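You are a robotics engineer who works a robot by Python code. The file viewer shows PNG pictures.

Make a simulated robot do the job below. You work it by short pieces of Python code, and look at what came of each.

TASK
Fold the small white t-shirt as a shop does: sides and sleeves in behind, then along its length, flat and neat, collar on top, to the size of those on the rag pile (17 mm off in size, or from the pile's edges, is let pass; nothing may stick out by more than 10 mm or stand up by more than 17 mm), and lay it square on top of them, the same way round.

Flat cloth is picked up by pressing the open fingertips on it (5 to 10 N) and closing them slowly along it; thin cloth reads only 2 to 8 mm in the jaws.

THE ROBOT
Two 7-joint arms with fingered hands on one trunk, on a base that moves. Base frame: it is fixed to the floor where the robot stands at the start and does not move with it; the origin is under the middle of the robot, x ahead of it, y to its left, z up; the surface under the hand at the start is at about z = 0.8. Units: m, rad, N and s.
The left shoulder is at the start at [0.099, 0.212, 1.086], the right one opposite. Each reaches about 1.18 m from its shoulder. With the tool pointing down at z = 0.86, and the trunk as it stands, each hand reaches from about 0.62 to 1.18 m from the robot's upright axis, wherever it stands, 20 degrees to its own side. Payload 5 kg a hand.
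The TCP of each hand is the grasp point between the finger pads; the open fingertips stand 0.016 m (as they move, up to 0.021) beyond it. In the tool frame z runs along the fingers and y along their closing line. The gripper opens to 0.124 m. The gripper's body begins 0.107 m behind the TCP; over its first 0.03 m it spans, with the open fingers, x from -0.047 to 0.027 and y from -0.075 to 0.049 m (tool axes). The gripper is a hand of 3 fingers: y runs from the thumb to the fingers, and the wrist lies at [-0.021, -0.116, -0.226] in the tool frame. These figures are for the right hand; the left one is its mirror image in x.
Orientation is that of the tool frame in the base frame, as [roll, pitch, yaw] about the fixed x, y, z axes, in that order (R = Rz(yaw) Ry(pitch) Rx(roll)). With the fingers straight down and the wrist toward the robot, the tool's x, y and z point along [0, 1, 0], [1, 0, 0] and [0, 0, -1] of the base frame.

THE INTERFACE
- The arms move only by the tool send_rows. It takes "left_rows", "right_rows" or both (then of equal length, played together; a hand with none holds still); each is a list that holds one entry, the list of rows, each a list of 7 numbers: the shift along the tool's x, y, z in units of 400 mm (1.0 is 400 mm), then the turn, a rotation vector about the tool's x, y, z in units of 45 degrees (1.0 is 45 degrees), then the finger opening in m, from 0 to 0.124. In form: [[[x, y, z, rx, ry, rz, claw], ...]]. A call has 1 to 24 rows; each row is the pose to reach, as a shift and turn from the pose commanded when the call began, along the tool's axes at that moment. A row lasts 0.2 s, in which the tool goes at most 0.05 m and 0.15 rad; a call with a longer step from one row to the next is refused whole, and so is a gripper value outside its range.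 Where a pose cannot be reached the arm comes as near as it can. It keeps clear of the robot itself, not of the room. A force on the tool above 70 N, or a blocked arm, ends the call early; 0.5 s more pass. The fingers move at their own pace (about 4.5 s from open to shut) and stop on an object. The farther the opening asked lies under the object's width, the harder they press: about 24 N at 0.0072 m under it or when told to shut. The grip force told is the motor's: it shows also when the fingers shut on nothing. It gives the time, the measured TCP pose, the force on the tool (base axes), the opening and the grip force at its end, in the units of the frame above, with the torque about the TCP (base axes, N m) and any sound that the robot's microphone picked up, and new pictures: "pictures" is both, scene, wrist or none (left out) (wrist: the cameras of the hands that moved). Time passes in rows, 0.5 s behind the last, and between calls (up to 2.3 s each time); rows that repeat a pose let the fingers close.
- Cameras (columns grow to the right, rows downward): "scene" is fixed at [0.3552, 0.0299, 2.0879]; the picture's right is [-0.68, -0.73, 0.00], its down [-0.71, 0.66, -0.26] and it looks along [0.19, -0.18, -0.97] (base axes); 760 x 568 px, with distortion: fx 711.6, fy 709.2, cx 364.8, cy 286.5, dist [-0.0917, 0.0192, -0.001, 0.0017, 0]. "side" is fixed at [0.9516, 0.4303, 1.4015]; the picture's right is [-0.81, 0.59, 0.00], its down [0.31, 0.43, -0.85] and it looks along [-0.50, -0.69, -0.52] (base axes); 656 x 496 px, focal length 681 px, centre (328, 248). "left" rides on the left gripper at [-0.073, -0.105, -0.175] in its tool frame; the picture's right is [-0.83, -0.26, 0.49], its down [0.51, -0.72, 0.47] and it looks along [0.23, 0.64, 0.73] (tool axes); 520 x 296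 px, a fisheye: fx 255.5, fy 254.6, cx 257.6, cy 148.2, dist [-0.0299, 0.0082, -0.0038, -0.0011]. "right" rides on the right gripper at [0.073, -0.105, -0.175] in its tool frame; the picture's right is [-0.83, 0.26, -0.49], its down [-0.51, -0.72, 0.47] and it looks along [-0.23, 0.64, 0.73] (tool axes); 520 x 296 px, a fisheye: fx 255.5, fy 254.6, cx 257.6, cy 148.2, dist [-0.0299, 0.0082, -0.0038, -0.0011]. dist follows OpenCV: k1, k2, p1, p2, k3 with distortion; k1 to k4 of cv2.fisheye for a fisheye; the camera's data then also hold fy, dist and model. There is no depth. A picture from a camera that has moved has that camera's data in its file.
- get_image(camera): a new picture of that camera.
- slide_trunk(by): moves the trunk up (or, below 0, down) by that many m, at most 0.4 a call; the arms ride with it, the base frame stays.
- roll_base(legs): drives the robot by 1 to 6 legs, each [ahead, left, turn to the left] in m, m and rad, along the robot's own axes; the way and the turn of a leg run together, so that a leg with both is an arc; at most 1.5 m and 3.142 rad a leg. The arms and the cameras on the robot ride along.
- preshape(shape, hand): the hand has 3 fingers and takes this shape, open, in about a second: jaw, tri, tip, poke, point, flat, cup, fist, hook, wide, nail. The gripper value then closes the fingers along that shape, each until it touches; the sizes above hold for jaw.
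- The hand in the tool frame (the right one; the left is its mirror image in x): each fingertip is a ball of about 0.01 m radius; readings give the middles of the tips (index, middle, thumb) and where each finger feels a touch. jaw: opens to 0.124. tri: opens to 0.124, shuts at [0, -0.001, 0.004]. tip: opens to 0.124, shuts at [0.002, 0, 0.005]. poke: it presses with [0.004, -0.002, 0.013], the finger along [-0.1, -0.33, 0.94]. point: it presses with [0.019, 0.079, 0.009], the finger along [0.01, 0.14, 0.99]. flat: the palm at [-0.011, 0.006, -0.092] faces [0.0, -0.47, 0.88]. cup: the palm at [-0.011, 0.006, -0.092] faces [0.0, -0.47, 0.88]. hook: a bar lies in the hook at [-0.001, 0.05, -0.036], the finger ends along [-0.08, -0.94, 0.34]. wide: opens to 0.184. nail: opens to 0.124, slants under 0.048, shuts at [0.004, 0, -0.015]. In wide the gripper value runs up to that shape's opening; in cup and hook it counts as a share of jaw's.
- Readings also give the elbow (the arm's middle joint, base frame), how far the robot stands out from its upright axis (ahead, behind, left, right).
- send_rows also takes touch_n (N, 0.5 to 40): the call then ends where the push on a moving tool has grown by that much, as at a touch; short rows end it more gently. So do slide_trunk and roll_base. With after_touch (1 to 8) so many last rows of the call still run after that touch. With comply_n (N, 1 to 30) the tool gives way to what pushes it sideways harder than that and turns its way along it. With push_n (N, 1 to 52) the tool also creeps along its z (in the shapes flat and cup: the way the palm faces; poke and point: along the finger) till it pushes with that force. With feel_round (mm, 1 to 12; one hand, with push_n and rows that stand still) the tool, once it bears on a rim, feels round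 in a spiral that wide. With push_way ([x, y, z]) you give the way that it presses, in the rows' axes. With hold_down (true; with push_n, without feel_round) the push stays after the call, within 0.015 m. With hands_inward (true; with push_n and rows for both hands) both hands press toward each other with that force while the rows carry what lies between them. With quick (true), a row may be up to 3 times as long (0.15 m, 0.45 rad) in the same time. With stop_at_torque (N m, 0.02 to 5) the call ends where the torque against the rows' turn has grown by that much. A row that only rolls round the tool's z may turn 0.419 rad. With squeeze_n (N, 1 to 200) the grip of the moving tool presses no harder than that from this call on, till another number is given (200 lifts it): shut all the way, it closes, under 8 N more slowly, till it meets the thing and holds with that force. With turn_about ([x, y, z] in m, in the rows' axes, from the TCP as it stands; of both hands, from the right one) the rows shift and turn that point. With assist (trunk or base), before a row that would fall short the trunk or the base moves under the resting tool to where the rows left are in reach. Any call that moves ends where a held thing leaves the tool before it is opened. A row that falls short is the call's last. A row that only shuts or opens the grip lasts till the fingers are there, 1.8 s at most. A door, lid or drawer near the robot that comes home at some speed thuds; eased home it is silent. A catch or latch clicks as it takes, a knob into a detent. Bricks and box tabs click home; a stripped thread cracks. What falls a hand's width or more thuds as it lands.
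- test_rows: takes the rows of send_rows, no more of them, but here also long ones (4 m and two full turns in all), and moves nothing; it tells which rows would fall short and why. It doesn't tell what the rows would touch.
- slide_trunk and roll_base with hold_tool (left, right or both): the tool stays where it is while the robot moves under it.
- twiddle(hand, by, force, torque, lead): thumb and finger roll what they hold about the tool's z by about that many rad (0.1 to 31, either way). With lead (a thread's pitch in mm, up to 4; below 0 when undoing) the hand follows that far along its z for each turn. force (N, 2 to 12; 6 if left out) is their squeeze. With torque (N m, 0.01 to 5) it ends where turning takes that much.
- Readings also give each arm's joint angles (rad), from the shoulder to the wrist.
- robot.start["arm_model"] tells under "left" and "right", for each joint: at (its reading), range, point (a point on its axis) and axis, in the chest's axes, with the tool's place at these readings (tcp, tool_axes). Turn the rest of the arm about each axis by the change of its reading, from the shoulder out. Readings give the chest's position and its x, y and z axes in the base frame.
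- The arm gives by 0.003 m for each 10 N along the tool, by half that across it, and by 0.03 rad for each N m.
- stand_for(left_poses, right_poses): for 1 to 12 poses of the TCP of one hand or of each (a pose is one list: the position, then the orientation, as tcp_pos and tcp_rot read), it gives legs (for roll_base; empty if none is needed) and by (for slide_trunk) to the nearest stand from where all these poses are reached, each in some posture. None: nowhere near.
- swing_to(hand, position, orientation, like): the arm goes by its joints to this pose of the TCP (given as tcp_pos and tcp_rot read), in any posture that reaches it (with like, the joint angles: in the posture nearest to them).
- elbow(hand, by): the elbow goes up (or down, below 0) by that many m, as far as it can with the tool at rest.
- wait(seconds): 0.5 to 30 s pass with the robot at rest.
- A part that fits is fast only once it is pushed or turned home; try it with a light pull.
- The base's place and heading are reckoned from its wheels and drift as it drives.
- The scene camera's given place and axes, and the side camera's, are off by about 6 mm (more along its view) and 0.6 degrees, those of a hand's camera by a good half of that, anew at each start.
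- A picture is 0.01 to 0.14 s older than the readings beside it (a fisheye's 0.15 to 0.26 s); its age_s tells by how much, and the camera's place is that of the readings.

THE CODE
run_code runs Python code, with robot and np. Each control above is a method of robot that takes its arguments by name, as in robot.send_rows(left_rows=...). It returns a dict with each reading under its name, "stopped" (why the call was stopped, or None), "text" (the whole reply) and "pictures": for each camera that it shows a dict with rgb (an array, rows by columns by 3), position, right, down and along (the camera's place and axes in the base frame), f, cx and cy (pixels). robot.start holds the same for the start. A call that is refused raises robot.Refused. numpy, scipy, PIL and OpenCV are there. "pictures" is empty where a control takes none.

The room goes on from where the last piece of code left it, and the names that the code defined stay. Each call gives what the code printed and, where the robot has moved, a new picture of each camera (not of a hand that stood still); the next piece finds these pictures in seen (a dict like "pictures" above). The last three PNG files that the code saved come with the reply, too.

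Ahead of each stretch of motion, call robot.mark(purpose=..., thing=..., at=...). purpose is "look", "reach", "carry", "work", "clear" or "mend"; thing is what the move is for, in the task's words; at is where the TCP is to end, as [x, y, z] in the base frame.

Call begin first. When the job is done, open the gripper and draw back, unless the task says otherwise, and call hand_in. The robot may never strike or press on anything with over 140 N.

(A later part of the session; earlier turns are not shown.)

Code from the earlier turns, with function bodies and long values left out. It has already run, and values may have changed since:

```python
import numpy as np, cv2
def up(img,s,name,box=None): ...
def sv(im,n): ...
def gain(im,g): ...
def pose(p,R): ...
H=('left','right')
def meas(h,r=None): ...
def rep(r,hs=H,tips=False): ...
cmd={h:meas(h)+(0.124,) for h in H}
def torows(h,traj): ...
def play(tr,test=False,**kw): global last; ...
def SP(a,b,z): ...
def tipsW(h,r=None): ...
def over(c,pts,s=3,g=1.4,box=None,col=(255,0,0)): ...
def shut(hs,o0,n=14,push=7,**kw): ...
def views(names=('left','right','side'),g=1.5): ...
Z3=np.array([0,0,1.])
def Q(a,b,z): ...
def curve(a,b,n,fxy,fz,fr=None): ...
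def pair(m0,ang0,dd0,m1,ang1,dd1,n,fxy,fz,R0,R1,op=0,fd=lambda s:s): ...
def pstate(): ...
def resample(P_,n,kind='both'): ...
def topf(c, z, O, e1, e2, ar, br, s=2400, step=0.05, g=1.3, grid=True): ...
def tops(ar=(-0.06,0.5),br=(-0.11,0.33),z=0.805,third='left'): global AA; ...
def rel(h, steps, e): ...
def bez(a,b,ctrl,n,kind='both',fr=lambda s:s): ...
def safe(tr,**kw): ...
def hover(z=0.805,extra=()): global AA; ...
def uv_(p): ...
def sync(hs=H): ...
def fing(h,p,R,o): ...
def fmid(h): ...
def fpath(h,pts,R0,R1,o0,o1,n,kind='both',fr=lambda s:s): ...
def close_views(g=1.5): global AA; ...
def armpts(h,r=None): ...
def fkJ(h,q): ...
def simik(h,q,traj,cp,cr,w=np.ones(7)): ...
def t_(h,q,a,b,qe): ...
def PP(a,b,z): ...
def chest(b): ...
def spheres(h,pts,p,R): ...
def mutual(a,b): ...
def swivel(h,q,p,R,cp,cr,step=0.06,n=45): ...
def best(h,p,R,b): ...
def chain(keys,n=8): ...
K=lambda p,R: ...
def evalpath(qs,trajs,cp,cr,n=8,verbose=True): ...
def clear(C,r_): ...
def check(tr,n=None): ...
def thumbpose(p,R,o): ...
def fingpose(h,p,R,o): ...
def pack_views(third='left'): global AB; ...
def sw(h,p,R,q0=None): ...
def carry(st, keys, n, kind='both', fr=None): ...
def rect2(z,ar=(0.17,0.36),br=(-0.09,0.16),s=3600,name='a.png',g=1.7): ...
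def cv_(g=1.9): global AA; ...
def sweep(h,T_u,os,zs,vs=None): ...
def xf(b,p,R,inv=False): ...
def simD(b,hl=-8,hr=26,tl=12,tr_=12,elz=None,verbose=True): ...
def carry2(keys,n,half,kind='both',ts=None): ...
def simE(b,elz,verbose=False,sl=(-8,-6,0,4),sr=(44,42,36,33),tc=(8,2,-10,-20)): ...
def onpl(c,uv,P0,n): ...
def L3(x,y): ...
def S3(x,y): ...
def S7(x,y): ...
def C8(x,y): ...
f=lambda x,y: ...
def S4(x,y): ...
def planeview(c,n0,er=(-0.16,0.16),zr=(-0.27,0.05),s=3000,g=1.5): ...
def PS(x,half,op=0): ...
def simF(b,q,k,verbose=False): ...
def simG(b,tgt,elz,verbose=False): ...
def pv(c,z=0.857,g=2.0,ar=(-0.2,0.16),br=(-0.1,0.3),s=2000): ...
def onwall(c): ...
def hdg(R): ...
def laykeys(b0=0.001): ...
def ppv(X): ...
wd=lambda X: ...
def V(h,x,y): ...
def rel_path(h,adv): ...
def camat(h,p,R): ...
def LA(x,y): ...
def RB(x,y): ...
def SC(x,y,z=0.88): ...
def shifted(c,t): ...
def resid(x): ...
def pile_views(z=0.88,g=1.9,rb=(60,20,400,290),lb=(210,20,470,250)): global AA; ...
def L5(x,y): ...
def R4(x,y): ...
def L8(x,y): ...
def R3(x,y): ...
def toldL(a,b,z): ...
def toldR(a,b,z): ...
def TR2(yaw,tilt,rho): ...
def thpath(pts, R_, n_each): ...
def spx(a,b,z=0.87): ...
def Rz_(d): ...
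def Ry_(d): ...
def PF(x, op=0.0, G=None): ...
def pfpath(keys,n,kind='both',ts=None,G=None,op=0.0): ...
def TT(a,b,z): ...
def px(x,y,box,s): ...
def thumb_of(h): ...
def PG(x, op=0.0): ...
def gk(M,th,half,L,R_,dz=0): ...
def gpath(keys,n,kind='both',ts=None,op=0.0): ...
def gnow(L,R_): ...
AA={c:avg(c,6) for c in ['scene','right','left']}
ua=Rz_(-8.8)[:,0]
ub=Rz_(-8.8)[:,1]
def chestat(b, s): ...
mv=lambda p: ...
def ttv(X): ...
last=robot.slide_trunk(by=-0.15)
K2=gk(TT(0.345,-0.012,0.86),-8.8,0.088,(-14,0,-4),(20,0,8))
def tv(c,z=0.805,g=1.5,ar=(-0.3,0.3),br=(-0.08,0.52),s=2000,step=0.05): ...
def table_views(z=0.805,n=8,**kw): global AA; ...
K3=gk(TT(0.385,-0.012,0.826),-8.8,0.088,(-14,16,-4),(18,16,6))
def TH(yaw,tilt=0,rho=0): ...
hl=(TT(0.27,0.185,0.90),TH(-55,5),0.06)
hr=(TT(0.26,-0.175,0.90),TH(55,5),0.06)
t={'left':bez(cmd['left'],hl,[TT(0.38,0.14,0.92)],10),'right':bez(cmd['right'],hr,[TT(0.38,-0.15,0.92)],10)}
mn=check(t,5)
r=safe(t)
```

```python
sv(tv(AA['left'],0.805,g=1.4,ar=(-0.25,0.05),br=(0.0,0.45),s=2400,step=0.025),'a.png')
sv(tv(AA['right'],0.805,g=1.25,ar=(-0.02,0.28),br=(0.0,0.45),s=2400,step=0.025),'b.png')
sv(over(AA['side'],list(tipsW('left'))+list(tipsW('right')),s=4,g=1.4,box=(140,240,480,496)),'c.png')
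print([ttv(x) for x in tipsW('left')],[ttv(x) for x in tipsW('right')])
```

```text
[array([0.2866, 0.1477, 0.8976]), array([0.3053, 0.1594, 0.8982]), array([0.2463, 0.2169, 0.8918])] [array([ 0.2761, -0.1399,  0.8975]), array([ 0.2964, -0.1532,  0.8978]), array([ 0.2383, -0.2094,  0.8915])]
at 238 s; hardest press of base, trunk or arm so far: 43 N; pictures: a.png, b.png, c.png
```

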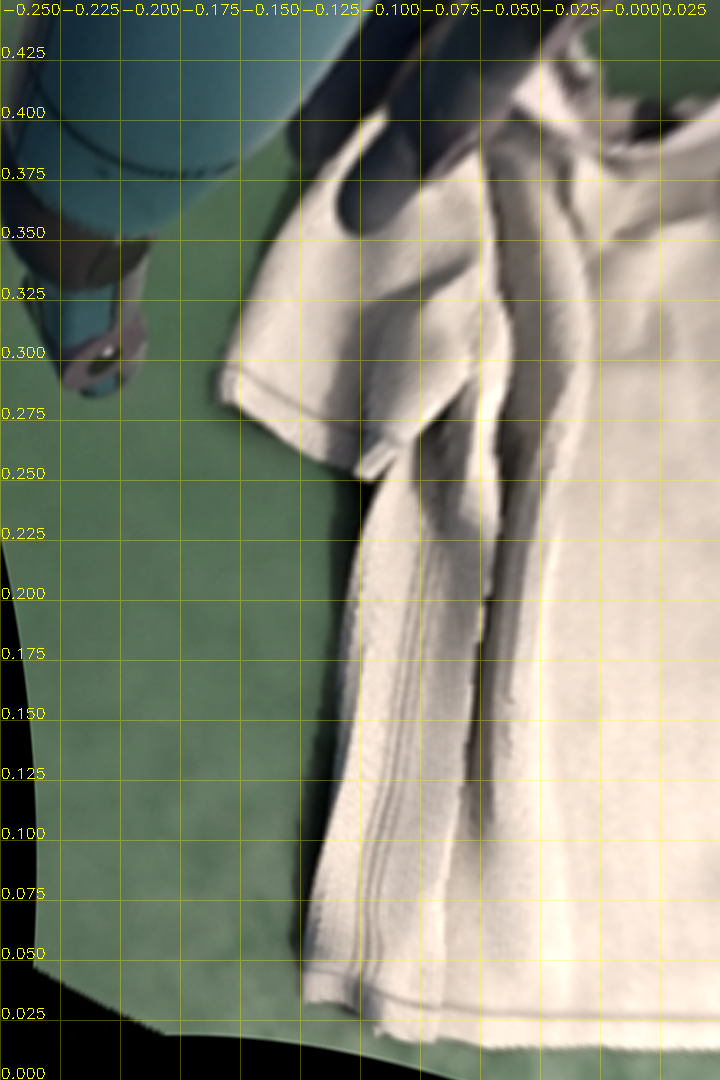

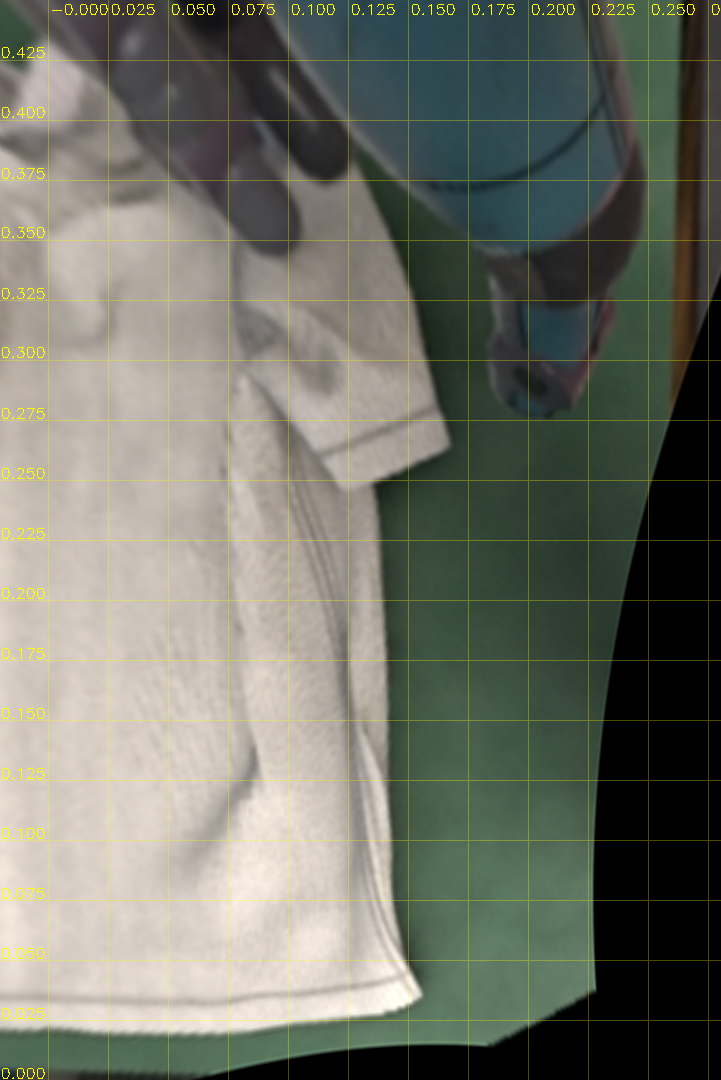

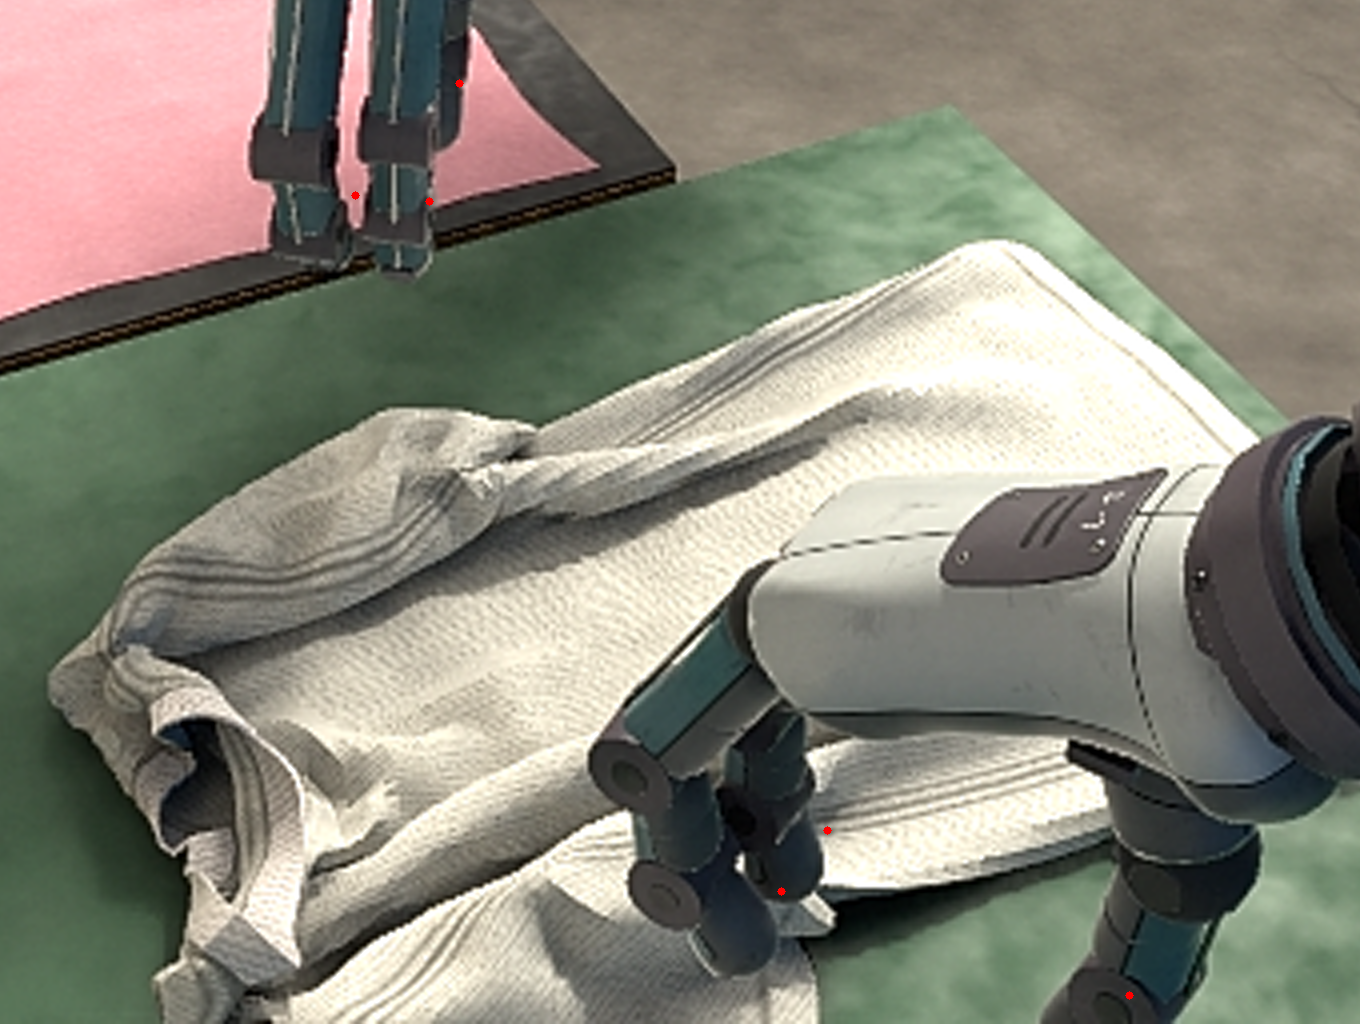

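```python
OT={'left':0.005*ua+0.002*ub,'right':0.0*ua+0.011*ub}
def SS(h,a,b,z): return TT(a,b,z)-OT[h]
Rl_,Rr_=TH(-58,5),TH(60,5)
gl=fing('left',SS('left',0.303,0.132,0.8215),Rl_,0.042); gr=fing('right',SS('right',0.277,-0.130,0.8215),Rr_,0.042)
t={'left':bez(cmd['left'],gl,[gl[0]+0.05*Z3],7,'out'),'right':bez(cmd['right'],gr,[gr[0]+0.05*Z3],7,'out')}
print([ttv(p+R@np.array([0,-(o/2+0.0095),0.003])) for p,R,o in (gl,gr)])
r=safe(t); rep(r)
r=shut(H,0.042,n=10,push=6); rep(r,tips=True)
table_views(n=4)
up(gain(np.vstack([AA['left']['rgb'],AA['right']['rgb']]),1.5),2,'c.png')
```

```text
[array([0.2625, 0.1802, 0.8181]), array([ 0.2432, -0.1925,  0.8181])]
t 240.1 stopped None
  left [0.664  0.079  0.8238] yaw -67.1 z [ 0.038 -0.082 -0.996] F [0.1, 0.0, 0.9] op 0.0429 gf 0.1 
  right [ 0.5954 -0.2355  0.8236] yaw 50.6 z [ 0.059  0.064 -0.996] F [-0.3, 0.4, -0.5] op 0.044 gf 0.1 
   {"left joints allow a turn about the tool's z of": [0.698, -2.967], "right joints allow a turn about the tool's z of": [3.316, -0.873], 'hardest press of base, trunk or arm so far': '43 N'}
t 245.4 stopped None
  left [0.6642 0.0784 0.8175] yaw -67.1 z [ 0.041 -0.085 -0.996] F [1.3, 0.6, 6.8] op 0.0032 gf 23.6 [[-0.0085, 0.0085, 0.0047], [0.0157, 0.0057, 0.001], [-0.0002, -0.0018, 0.0004]]
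  right [ 0.5954 -0.2346  0.8174] yaw 50.6 z [ 0.063  0.068 -0.996] F [0.2, 0.7, 6.0] op 0.0054 gf 23.9 [[0.0083, 0.009, 0.0036], [-0.0163, 0.0089, 0.0033], [-0.0003, -0.0037, -0.0001]]
   {'left_mean force': [0.34, 0.04, 5.13], 'right_mean force': [-0.02, 0.55, 5.11], "left joints allow a turn about the tool's z of": [0.698, -2.967], "right joints allow a turn about the tool's z of": [3.142, -0.873], 'hardest press of base, trunk or arm so far': '43 N'}
at 245 s; hardest press of base, trunk or arm so far: 43 N; pictures: scene, right, left, side, a.png, b.png, c.png
```

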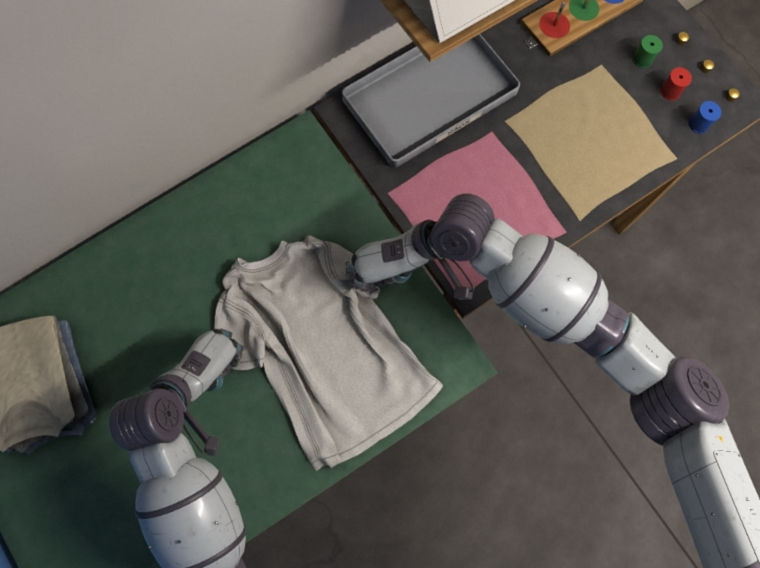

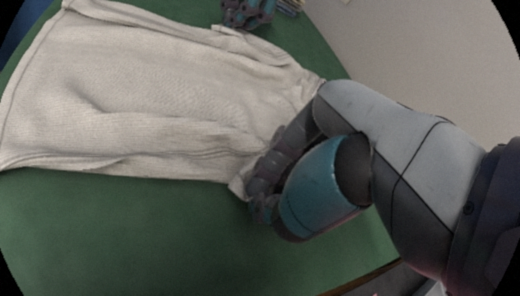

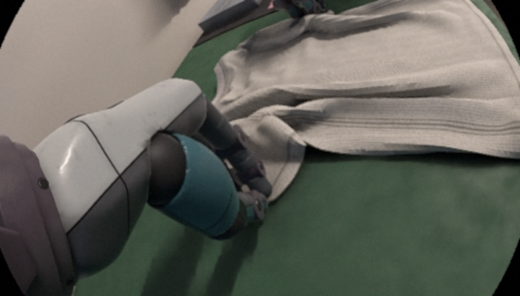

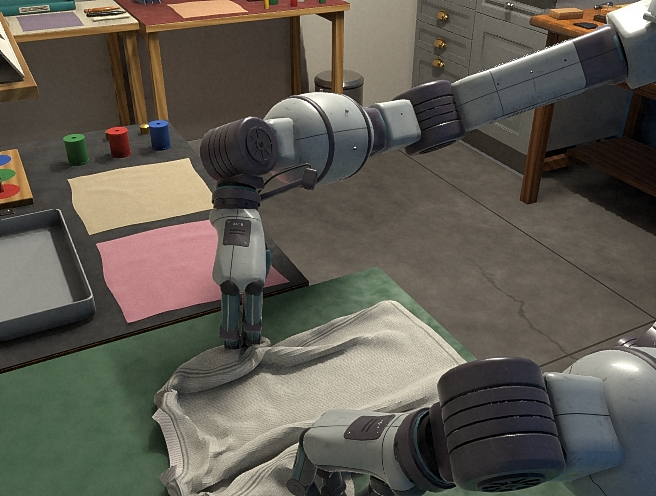

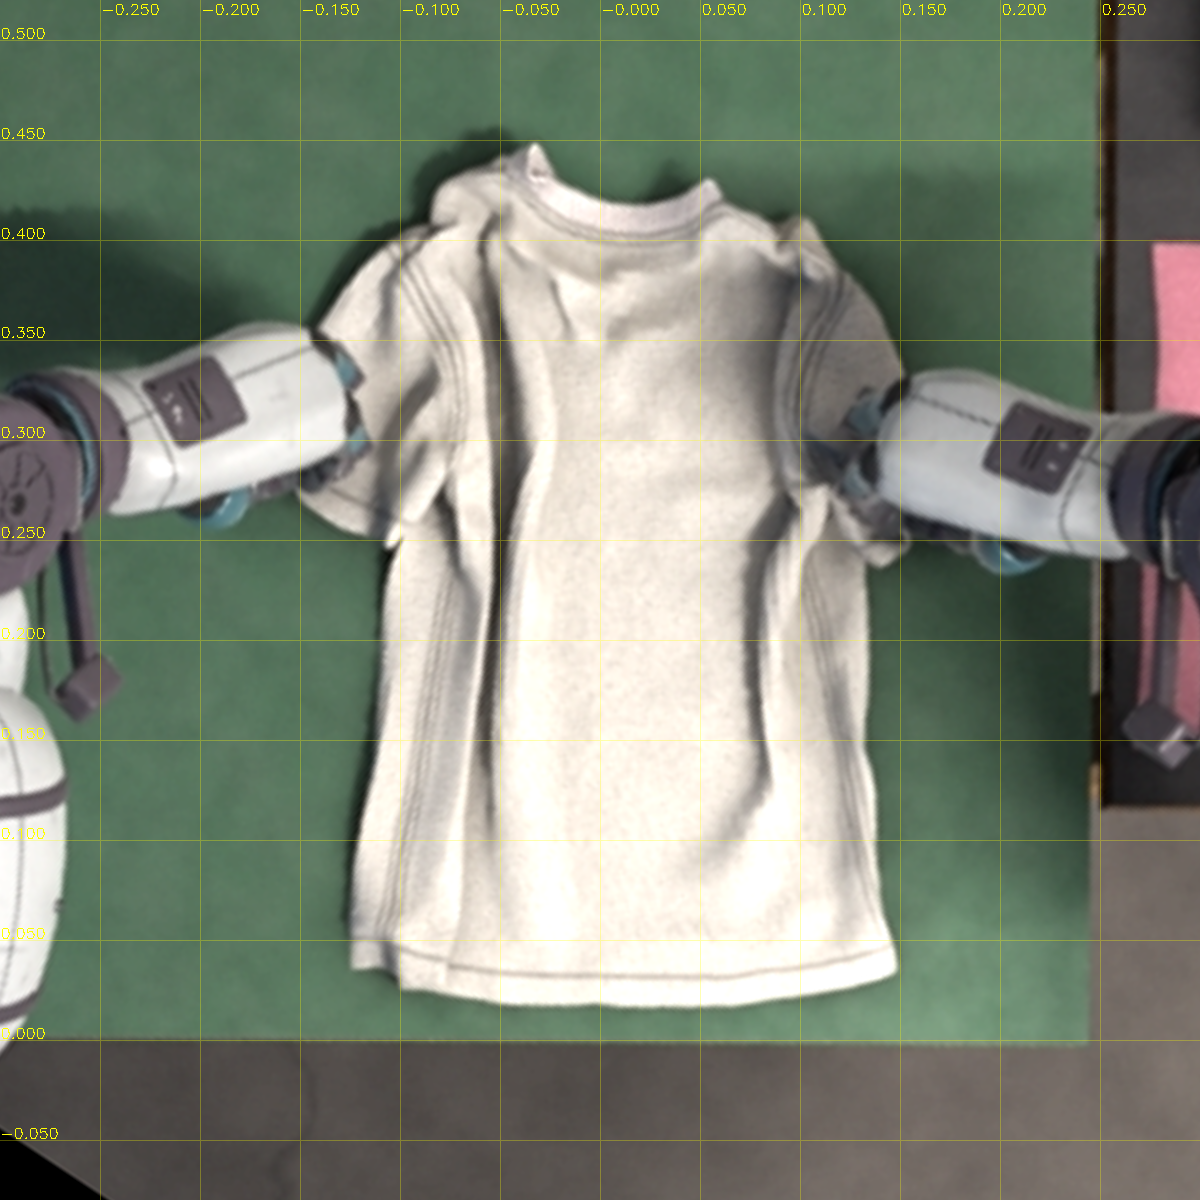

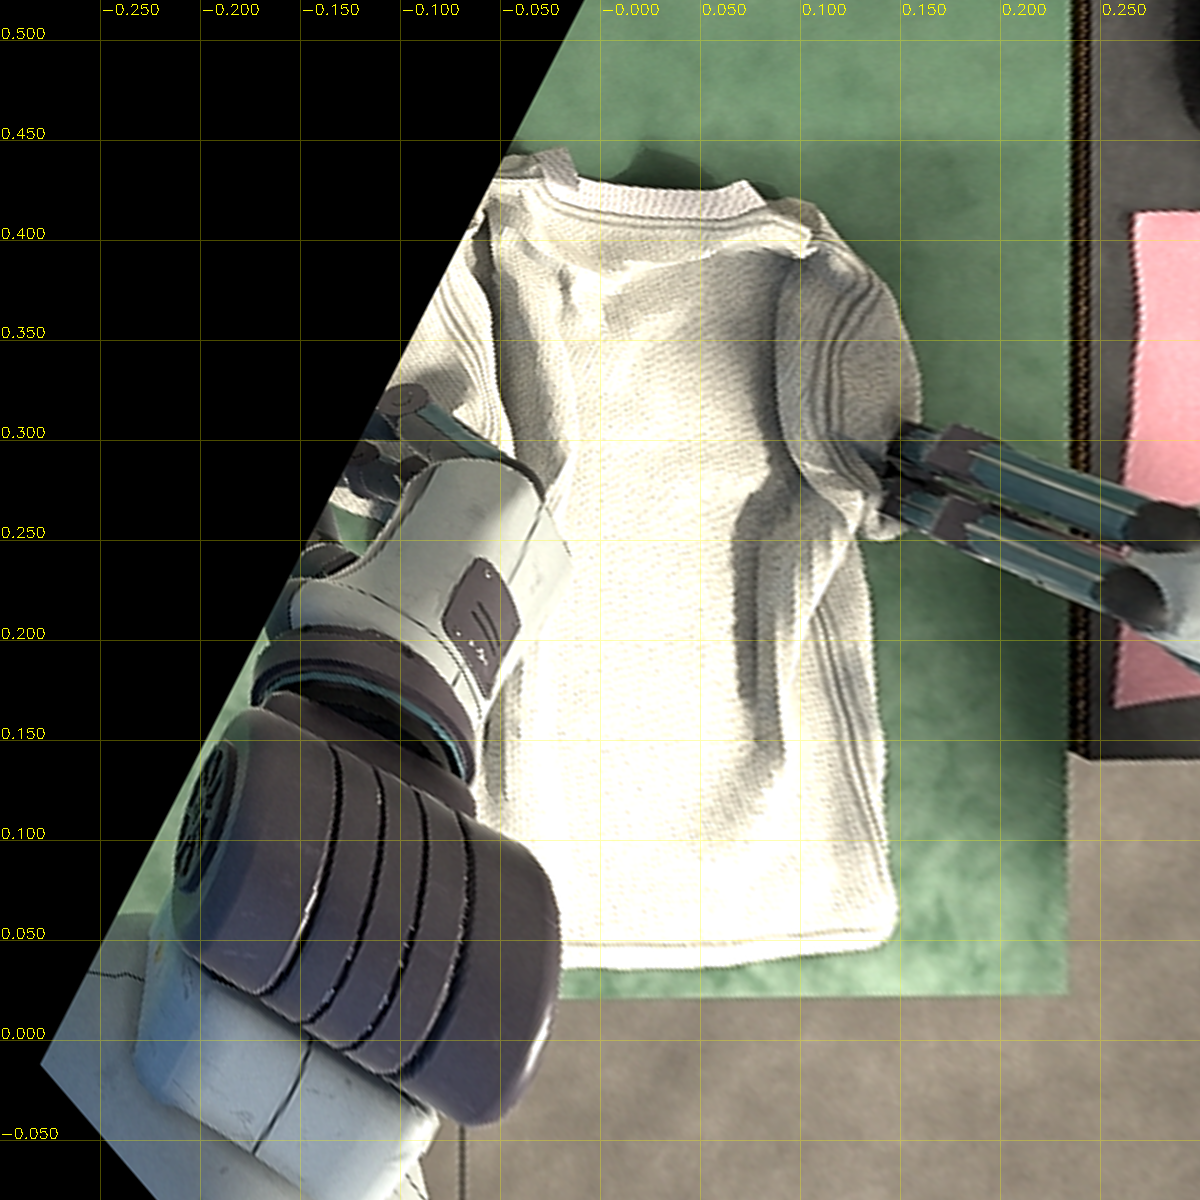

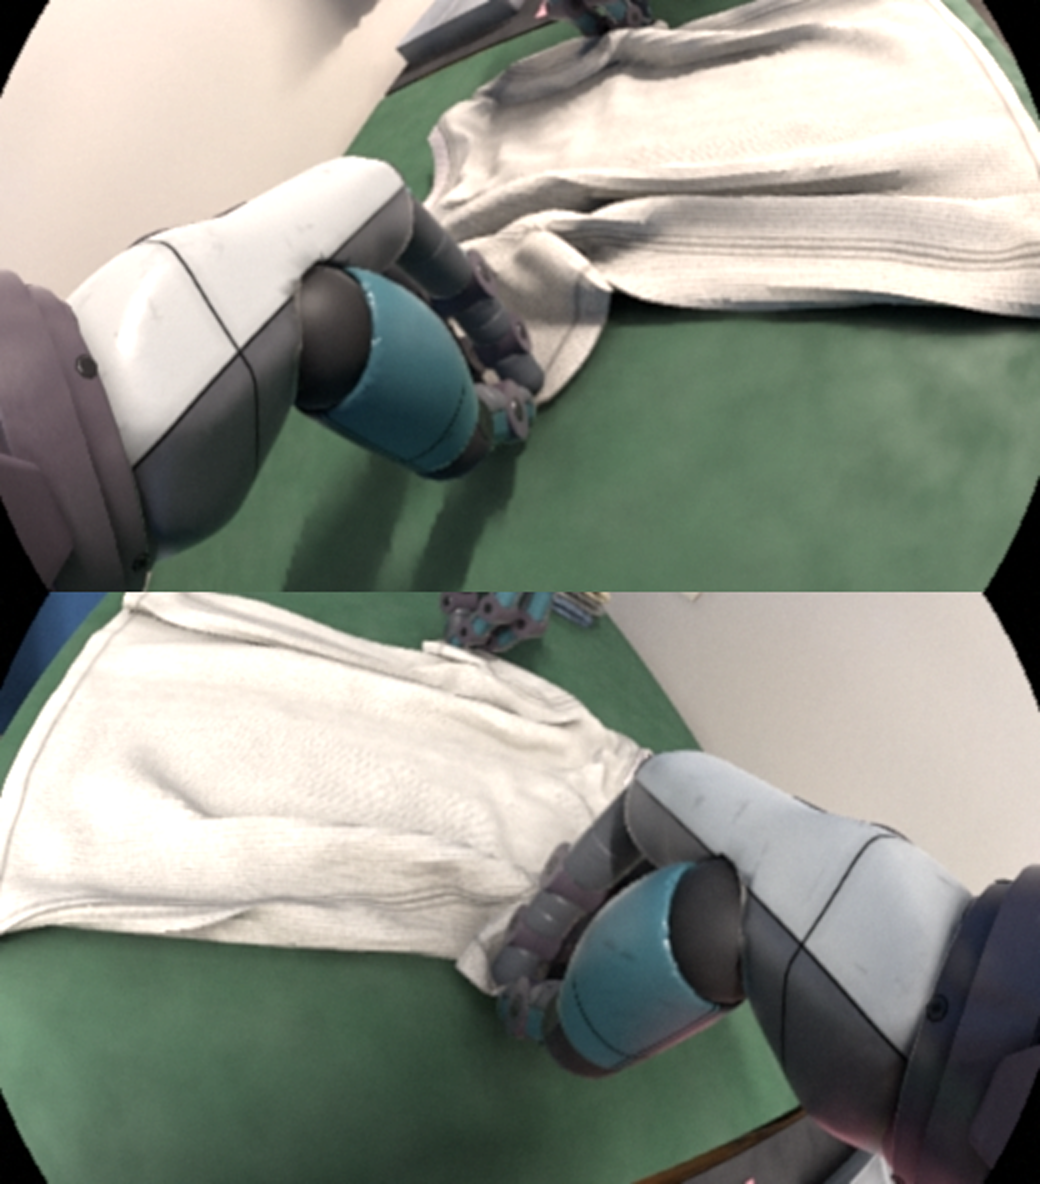

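```python
el=(SS('left',0.338,0.228,0.845),TH(-62,8),0.0); er=(SS('right',0.310,-0.195,0.845),TH(62,8),0.0)
t={'left':bez(cmd['left'],el,[cmd['left'][0]+0.035*Z3+0.02*ub],10),'right':bez(cmd['right'],er,[cmd['right'][0]+0.035*Z3-0.02*ub],10)}
mn=check(t,10)
robot.mark(purpose='mend',thing='small white t-shirt',at=list(map(float,el[0])))
r=safe(t); rep(r,tips=True)
table_views(n=4)
up(gain(np.vstack([AA['left']['rgb'],AA['right']['rgb']]),1.4),2,'c.png')
```

```text
Lpanel Lwall Ltab Rwall Rtab mutual mgL mgR errL errR
0 [ 0.222  0.292  0.078  0.311  0.112  0.242  0.566  0.736 -0.001 -0.001] [0.26 0.32 1.  ] [ 0.13 -0.39  1.  ]
t 246.7 stopped stopped in row 5 (left hand): the held thing left the tool; the commanded pose is now the measured one
  left [0.6787 0.1011 0.8351] yaw -68.8 z [ 0.043 -0.1   -0.994] F [0.1, 0.3, 0.6] op 0.0 gf 8.0 [[-0.0087, 0.009, 0.0047], [0.0167, 0.0057, 0.0037], [0.0015, -0.0073, 0.0022]]
  right [ 0.6028 -0.2539  0.8351] yaw 51.7 z [ 0.071  0.082 -0.994] F [-0.4, 0.2, -0.3] op 0.0049 gf 23.2 [[0.0083, 0.009, 0.0036], [-0.0156, 0.0067, 0.002], [-0.0003, -0.0037, -0.0001]]
   {"left joints allow a turn about the tool's z of": [0.524, -2.967], "right joints allow a turn about the tool's z of": [3.142, -0.698], 'hardest press of base, trunk or arm so far': '43 N', 'stopped in row 5 (left hand)': 'the held thing left the tool; the commanded pose is now the measured one'}
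at 247 s; hardest press of base, trunk or arm so far: 43 N; pictures: scene, right, left, side, a.png, b.png, c.png
```

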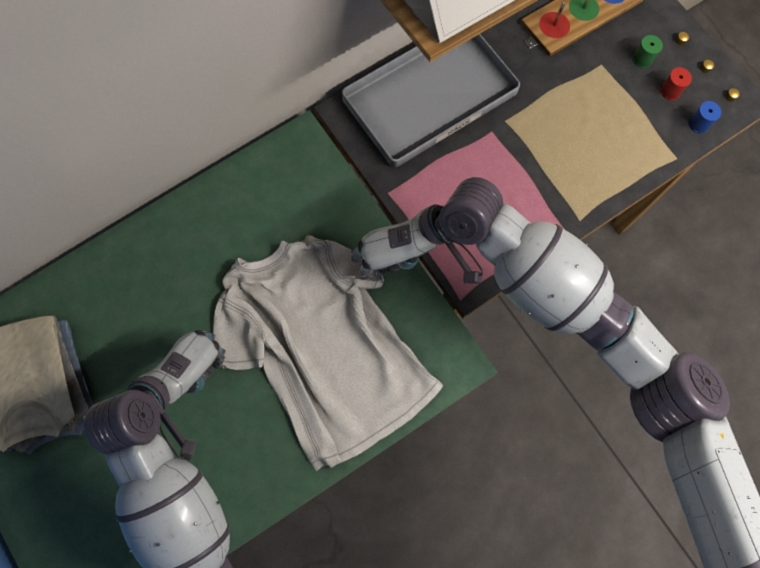

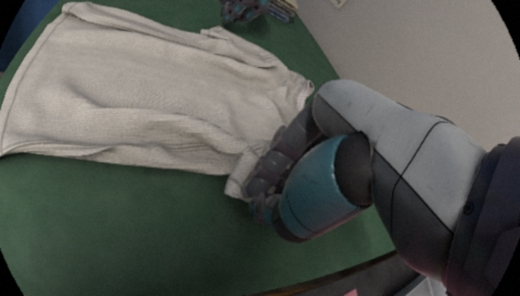

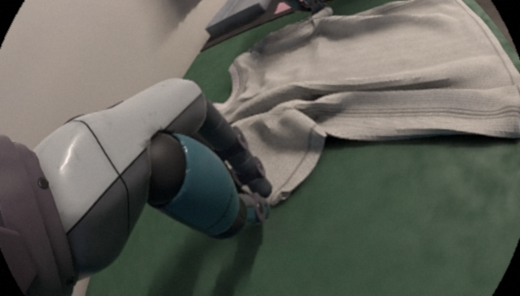

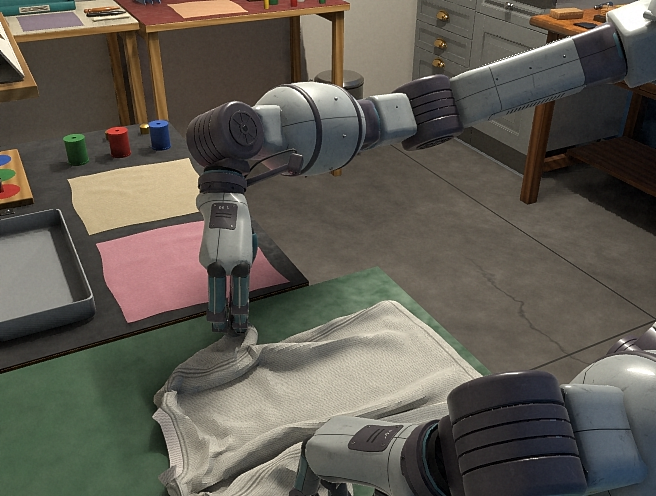

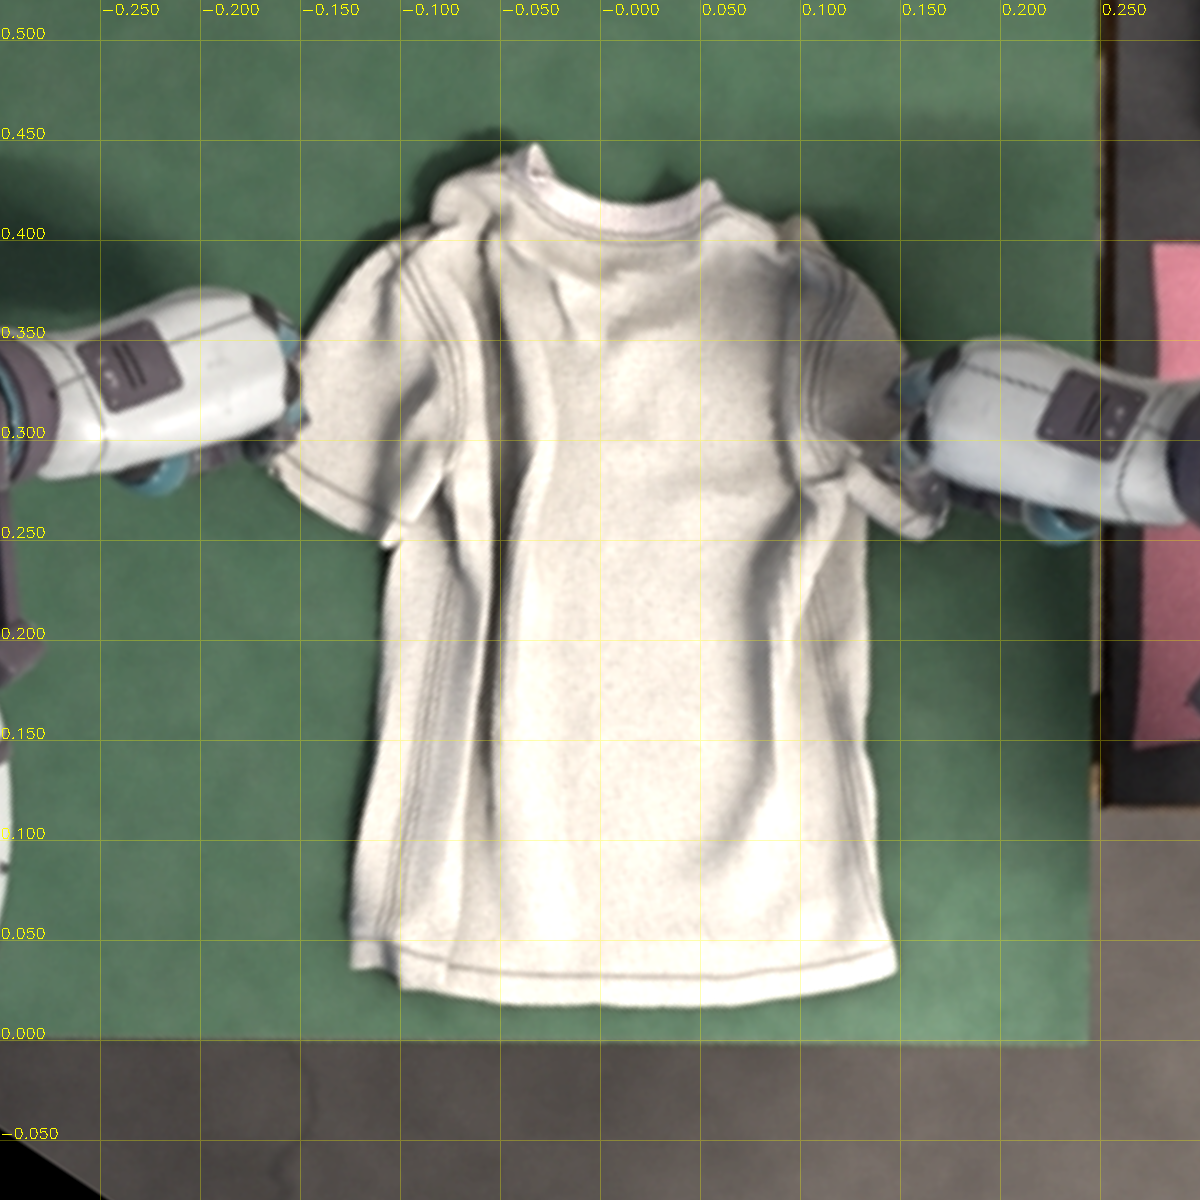

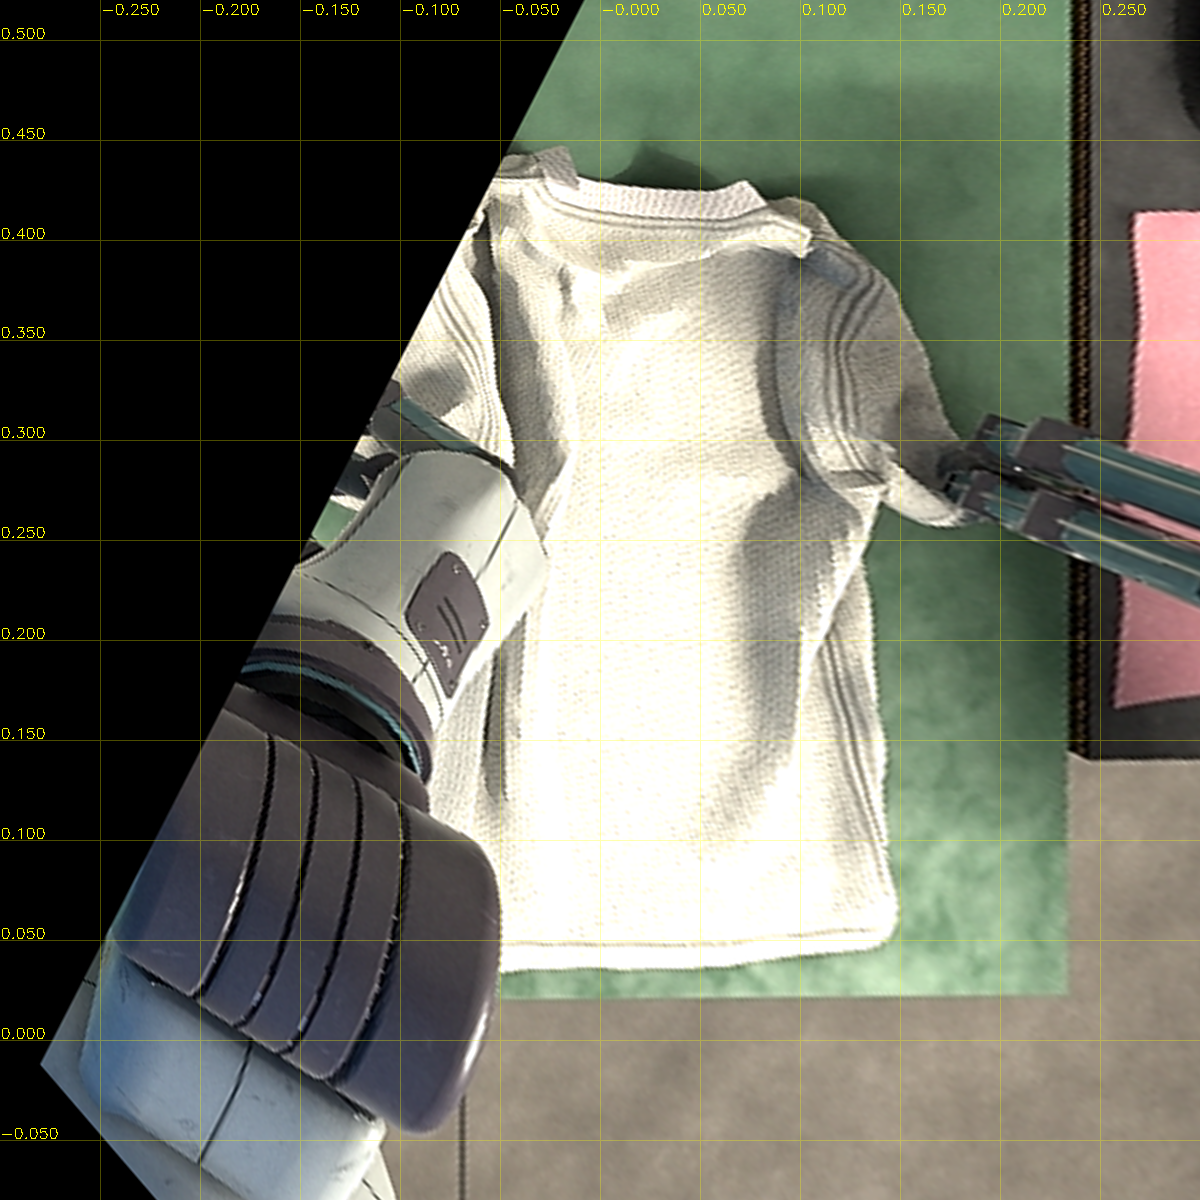

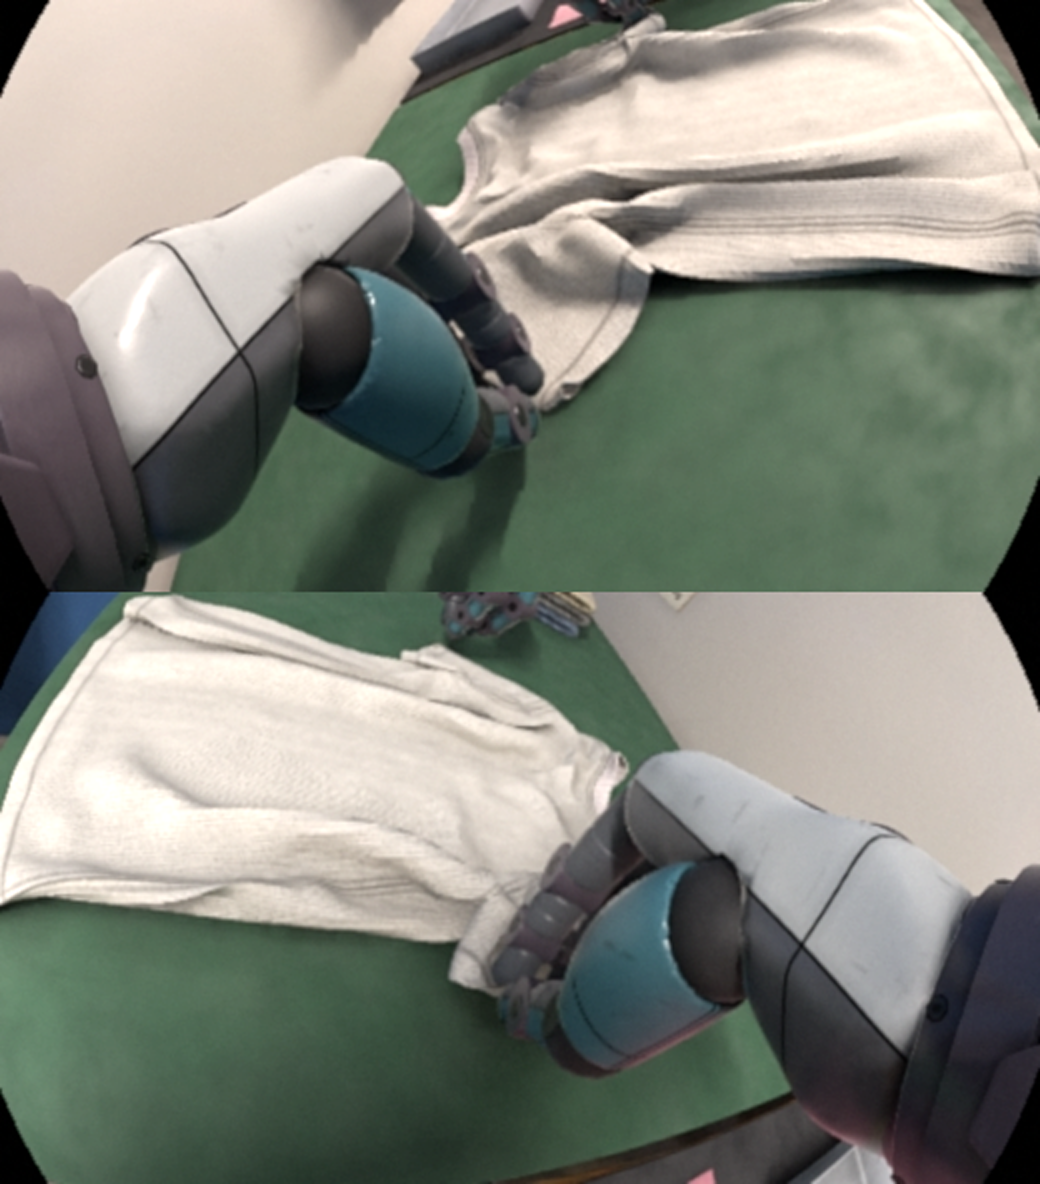

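```python
for h in H: cmd[h]=(*meas(h),0.0)
def play(tr,test=False,**kw):
    global last
    args={h+'_rows':[torows(h,t)] for h,t in tr.items()}
    if test: return robot.test_rows(**args)['text']
    last=robot.send_rows(**args,**kw)
    for h,t in tr.items():
        if last['stopped']: cmd[h]=(*meas(h),cmd[h][2] if cmd[h][2]==t[-1][2] else last[h+'_opening'])
        elif 'push_n' in kw: cmd[h]=(meas(h)[0],t[-1][1],t[-1][2])
        else: cmd[h]=(np.array(t[-1][0],float),t[-1][1],t[-1][2])
    return last
Rl_=TH(-42,1)
gl=thumbpose(SS('left',0.291,0.156,0.820),Rl_,0.036)
print(ttv(gl[0]+Rl_@np.array([-0.008,0.028,0.005])+OT['left']),ttv(gl[0]+Rl_@np.array([0.016,0.028,0.005])+OT['left']))
tl=bez(cmd['left'],gl,[cmd['left'][0]+0.02*Z3,gl[0]+0.035*Z3],9,fr=lambda s:min(1,1.3*s))
robot.mark(purpose='mend',thing='small white t-shirt',at=list(map(float,gl[0])))
r=safe({'left':tl}); rep(r,['left'])
r=shut(['left'],0.036,n=10,push=7); rep(r,tips=True)
table_views(n=4)
up(gain(AA['left']['rgb'],1.4),5,'c.png',(170,90,400,270))
```

```text
[0.3269 0.1129 0.819 ] [0.343  0.1307 0.819 ]
t 249.0 stopped None
  left [0.6883 0.0572 0.8239] yaw -51.0 z [ 0.011 -0.018 -1.   ] F [0.2, 0.2, 0.7] op 0.0356 gf 0.0 
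   {"left joints allow a turn about the tool's z of": [0.698, -2.443], 'hardest press of base, trunk or arm so far': '43 N'}
t 253.5 stopped None
  left [0.6881 0.0559 0.8187] yaw -51.1 z [ 0.015 -0.023 -1.   ] F [-1.3, 0.2, 8.6] op 0.0046 gf 24.0 [[-0.0075, 0.0113, 0.0036], [0.0154, 0.007, 0.0024], [-0.0008, -0.0062, 0.0014]]
  right [ 0.6015 -0.254   0.8361] yaw 51.7 z [ 0.073  0.081 -0.994] F [0.2, -0.3, -0.1] op 0.0049 gf 24.2 [[0.0083, 0.009, 0.0036], [-0.0156, 0.0067, 0.002], [-0.0003, -0.0037, -0.0001]]
   {'left_mean force': [0.36, 0.44, 7.0], 'right_mean force': [-0.09, -0.03, -0.08], "left joints allow a turn about the tool's z of": [0.698, -2.443], 'hardest press of base, trunk or arm so far': '43 N'}
at 254 s; hardest press of base, trunk or arm so far: 43 N; pictures: scene, left, side, a.png, b.png, c.png
```

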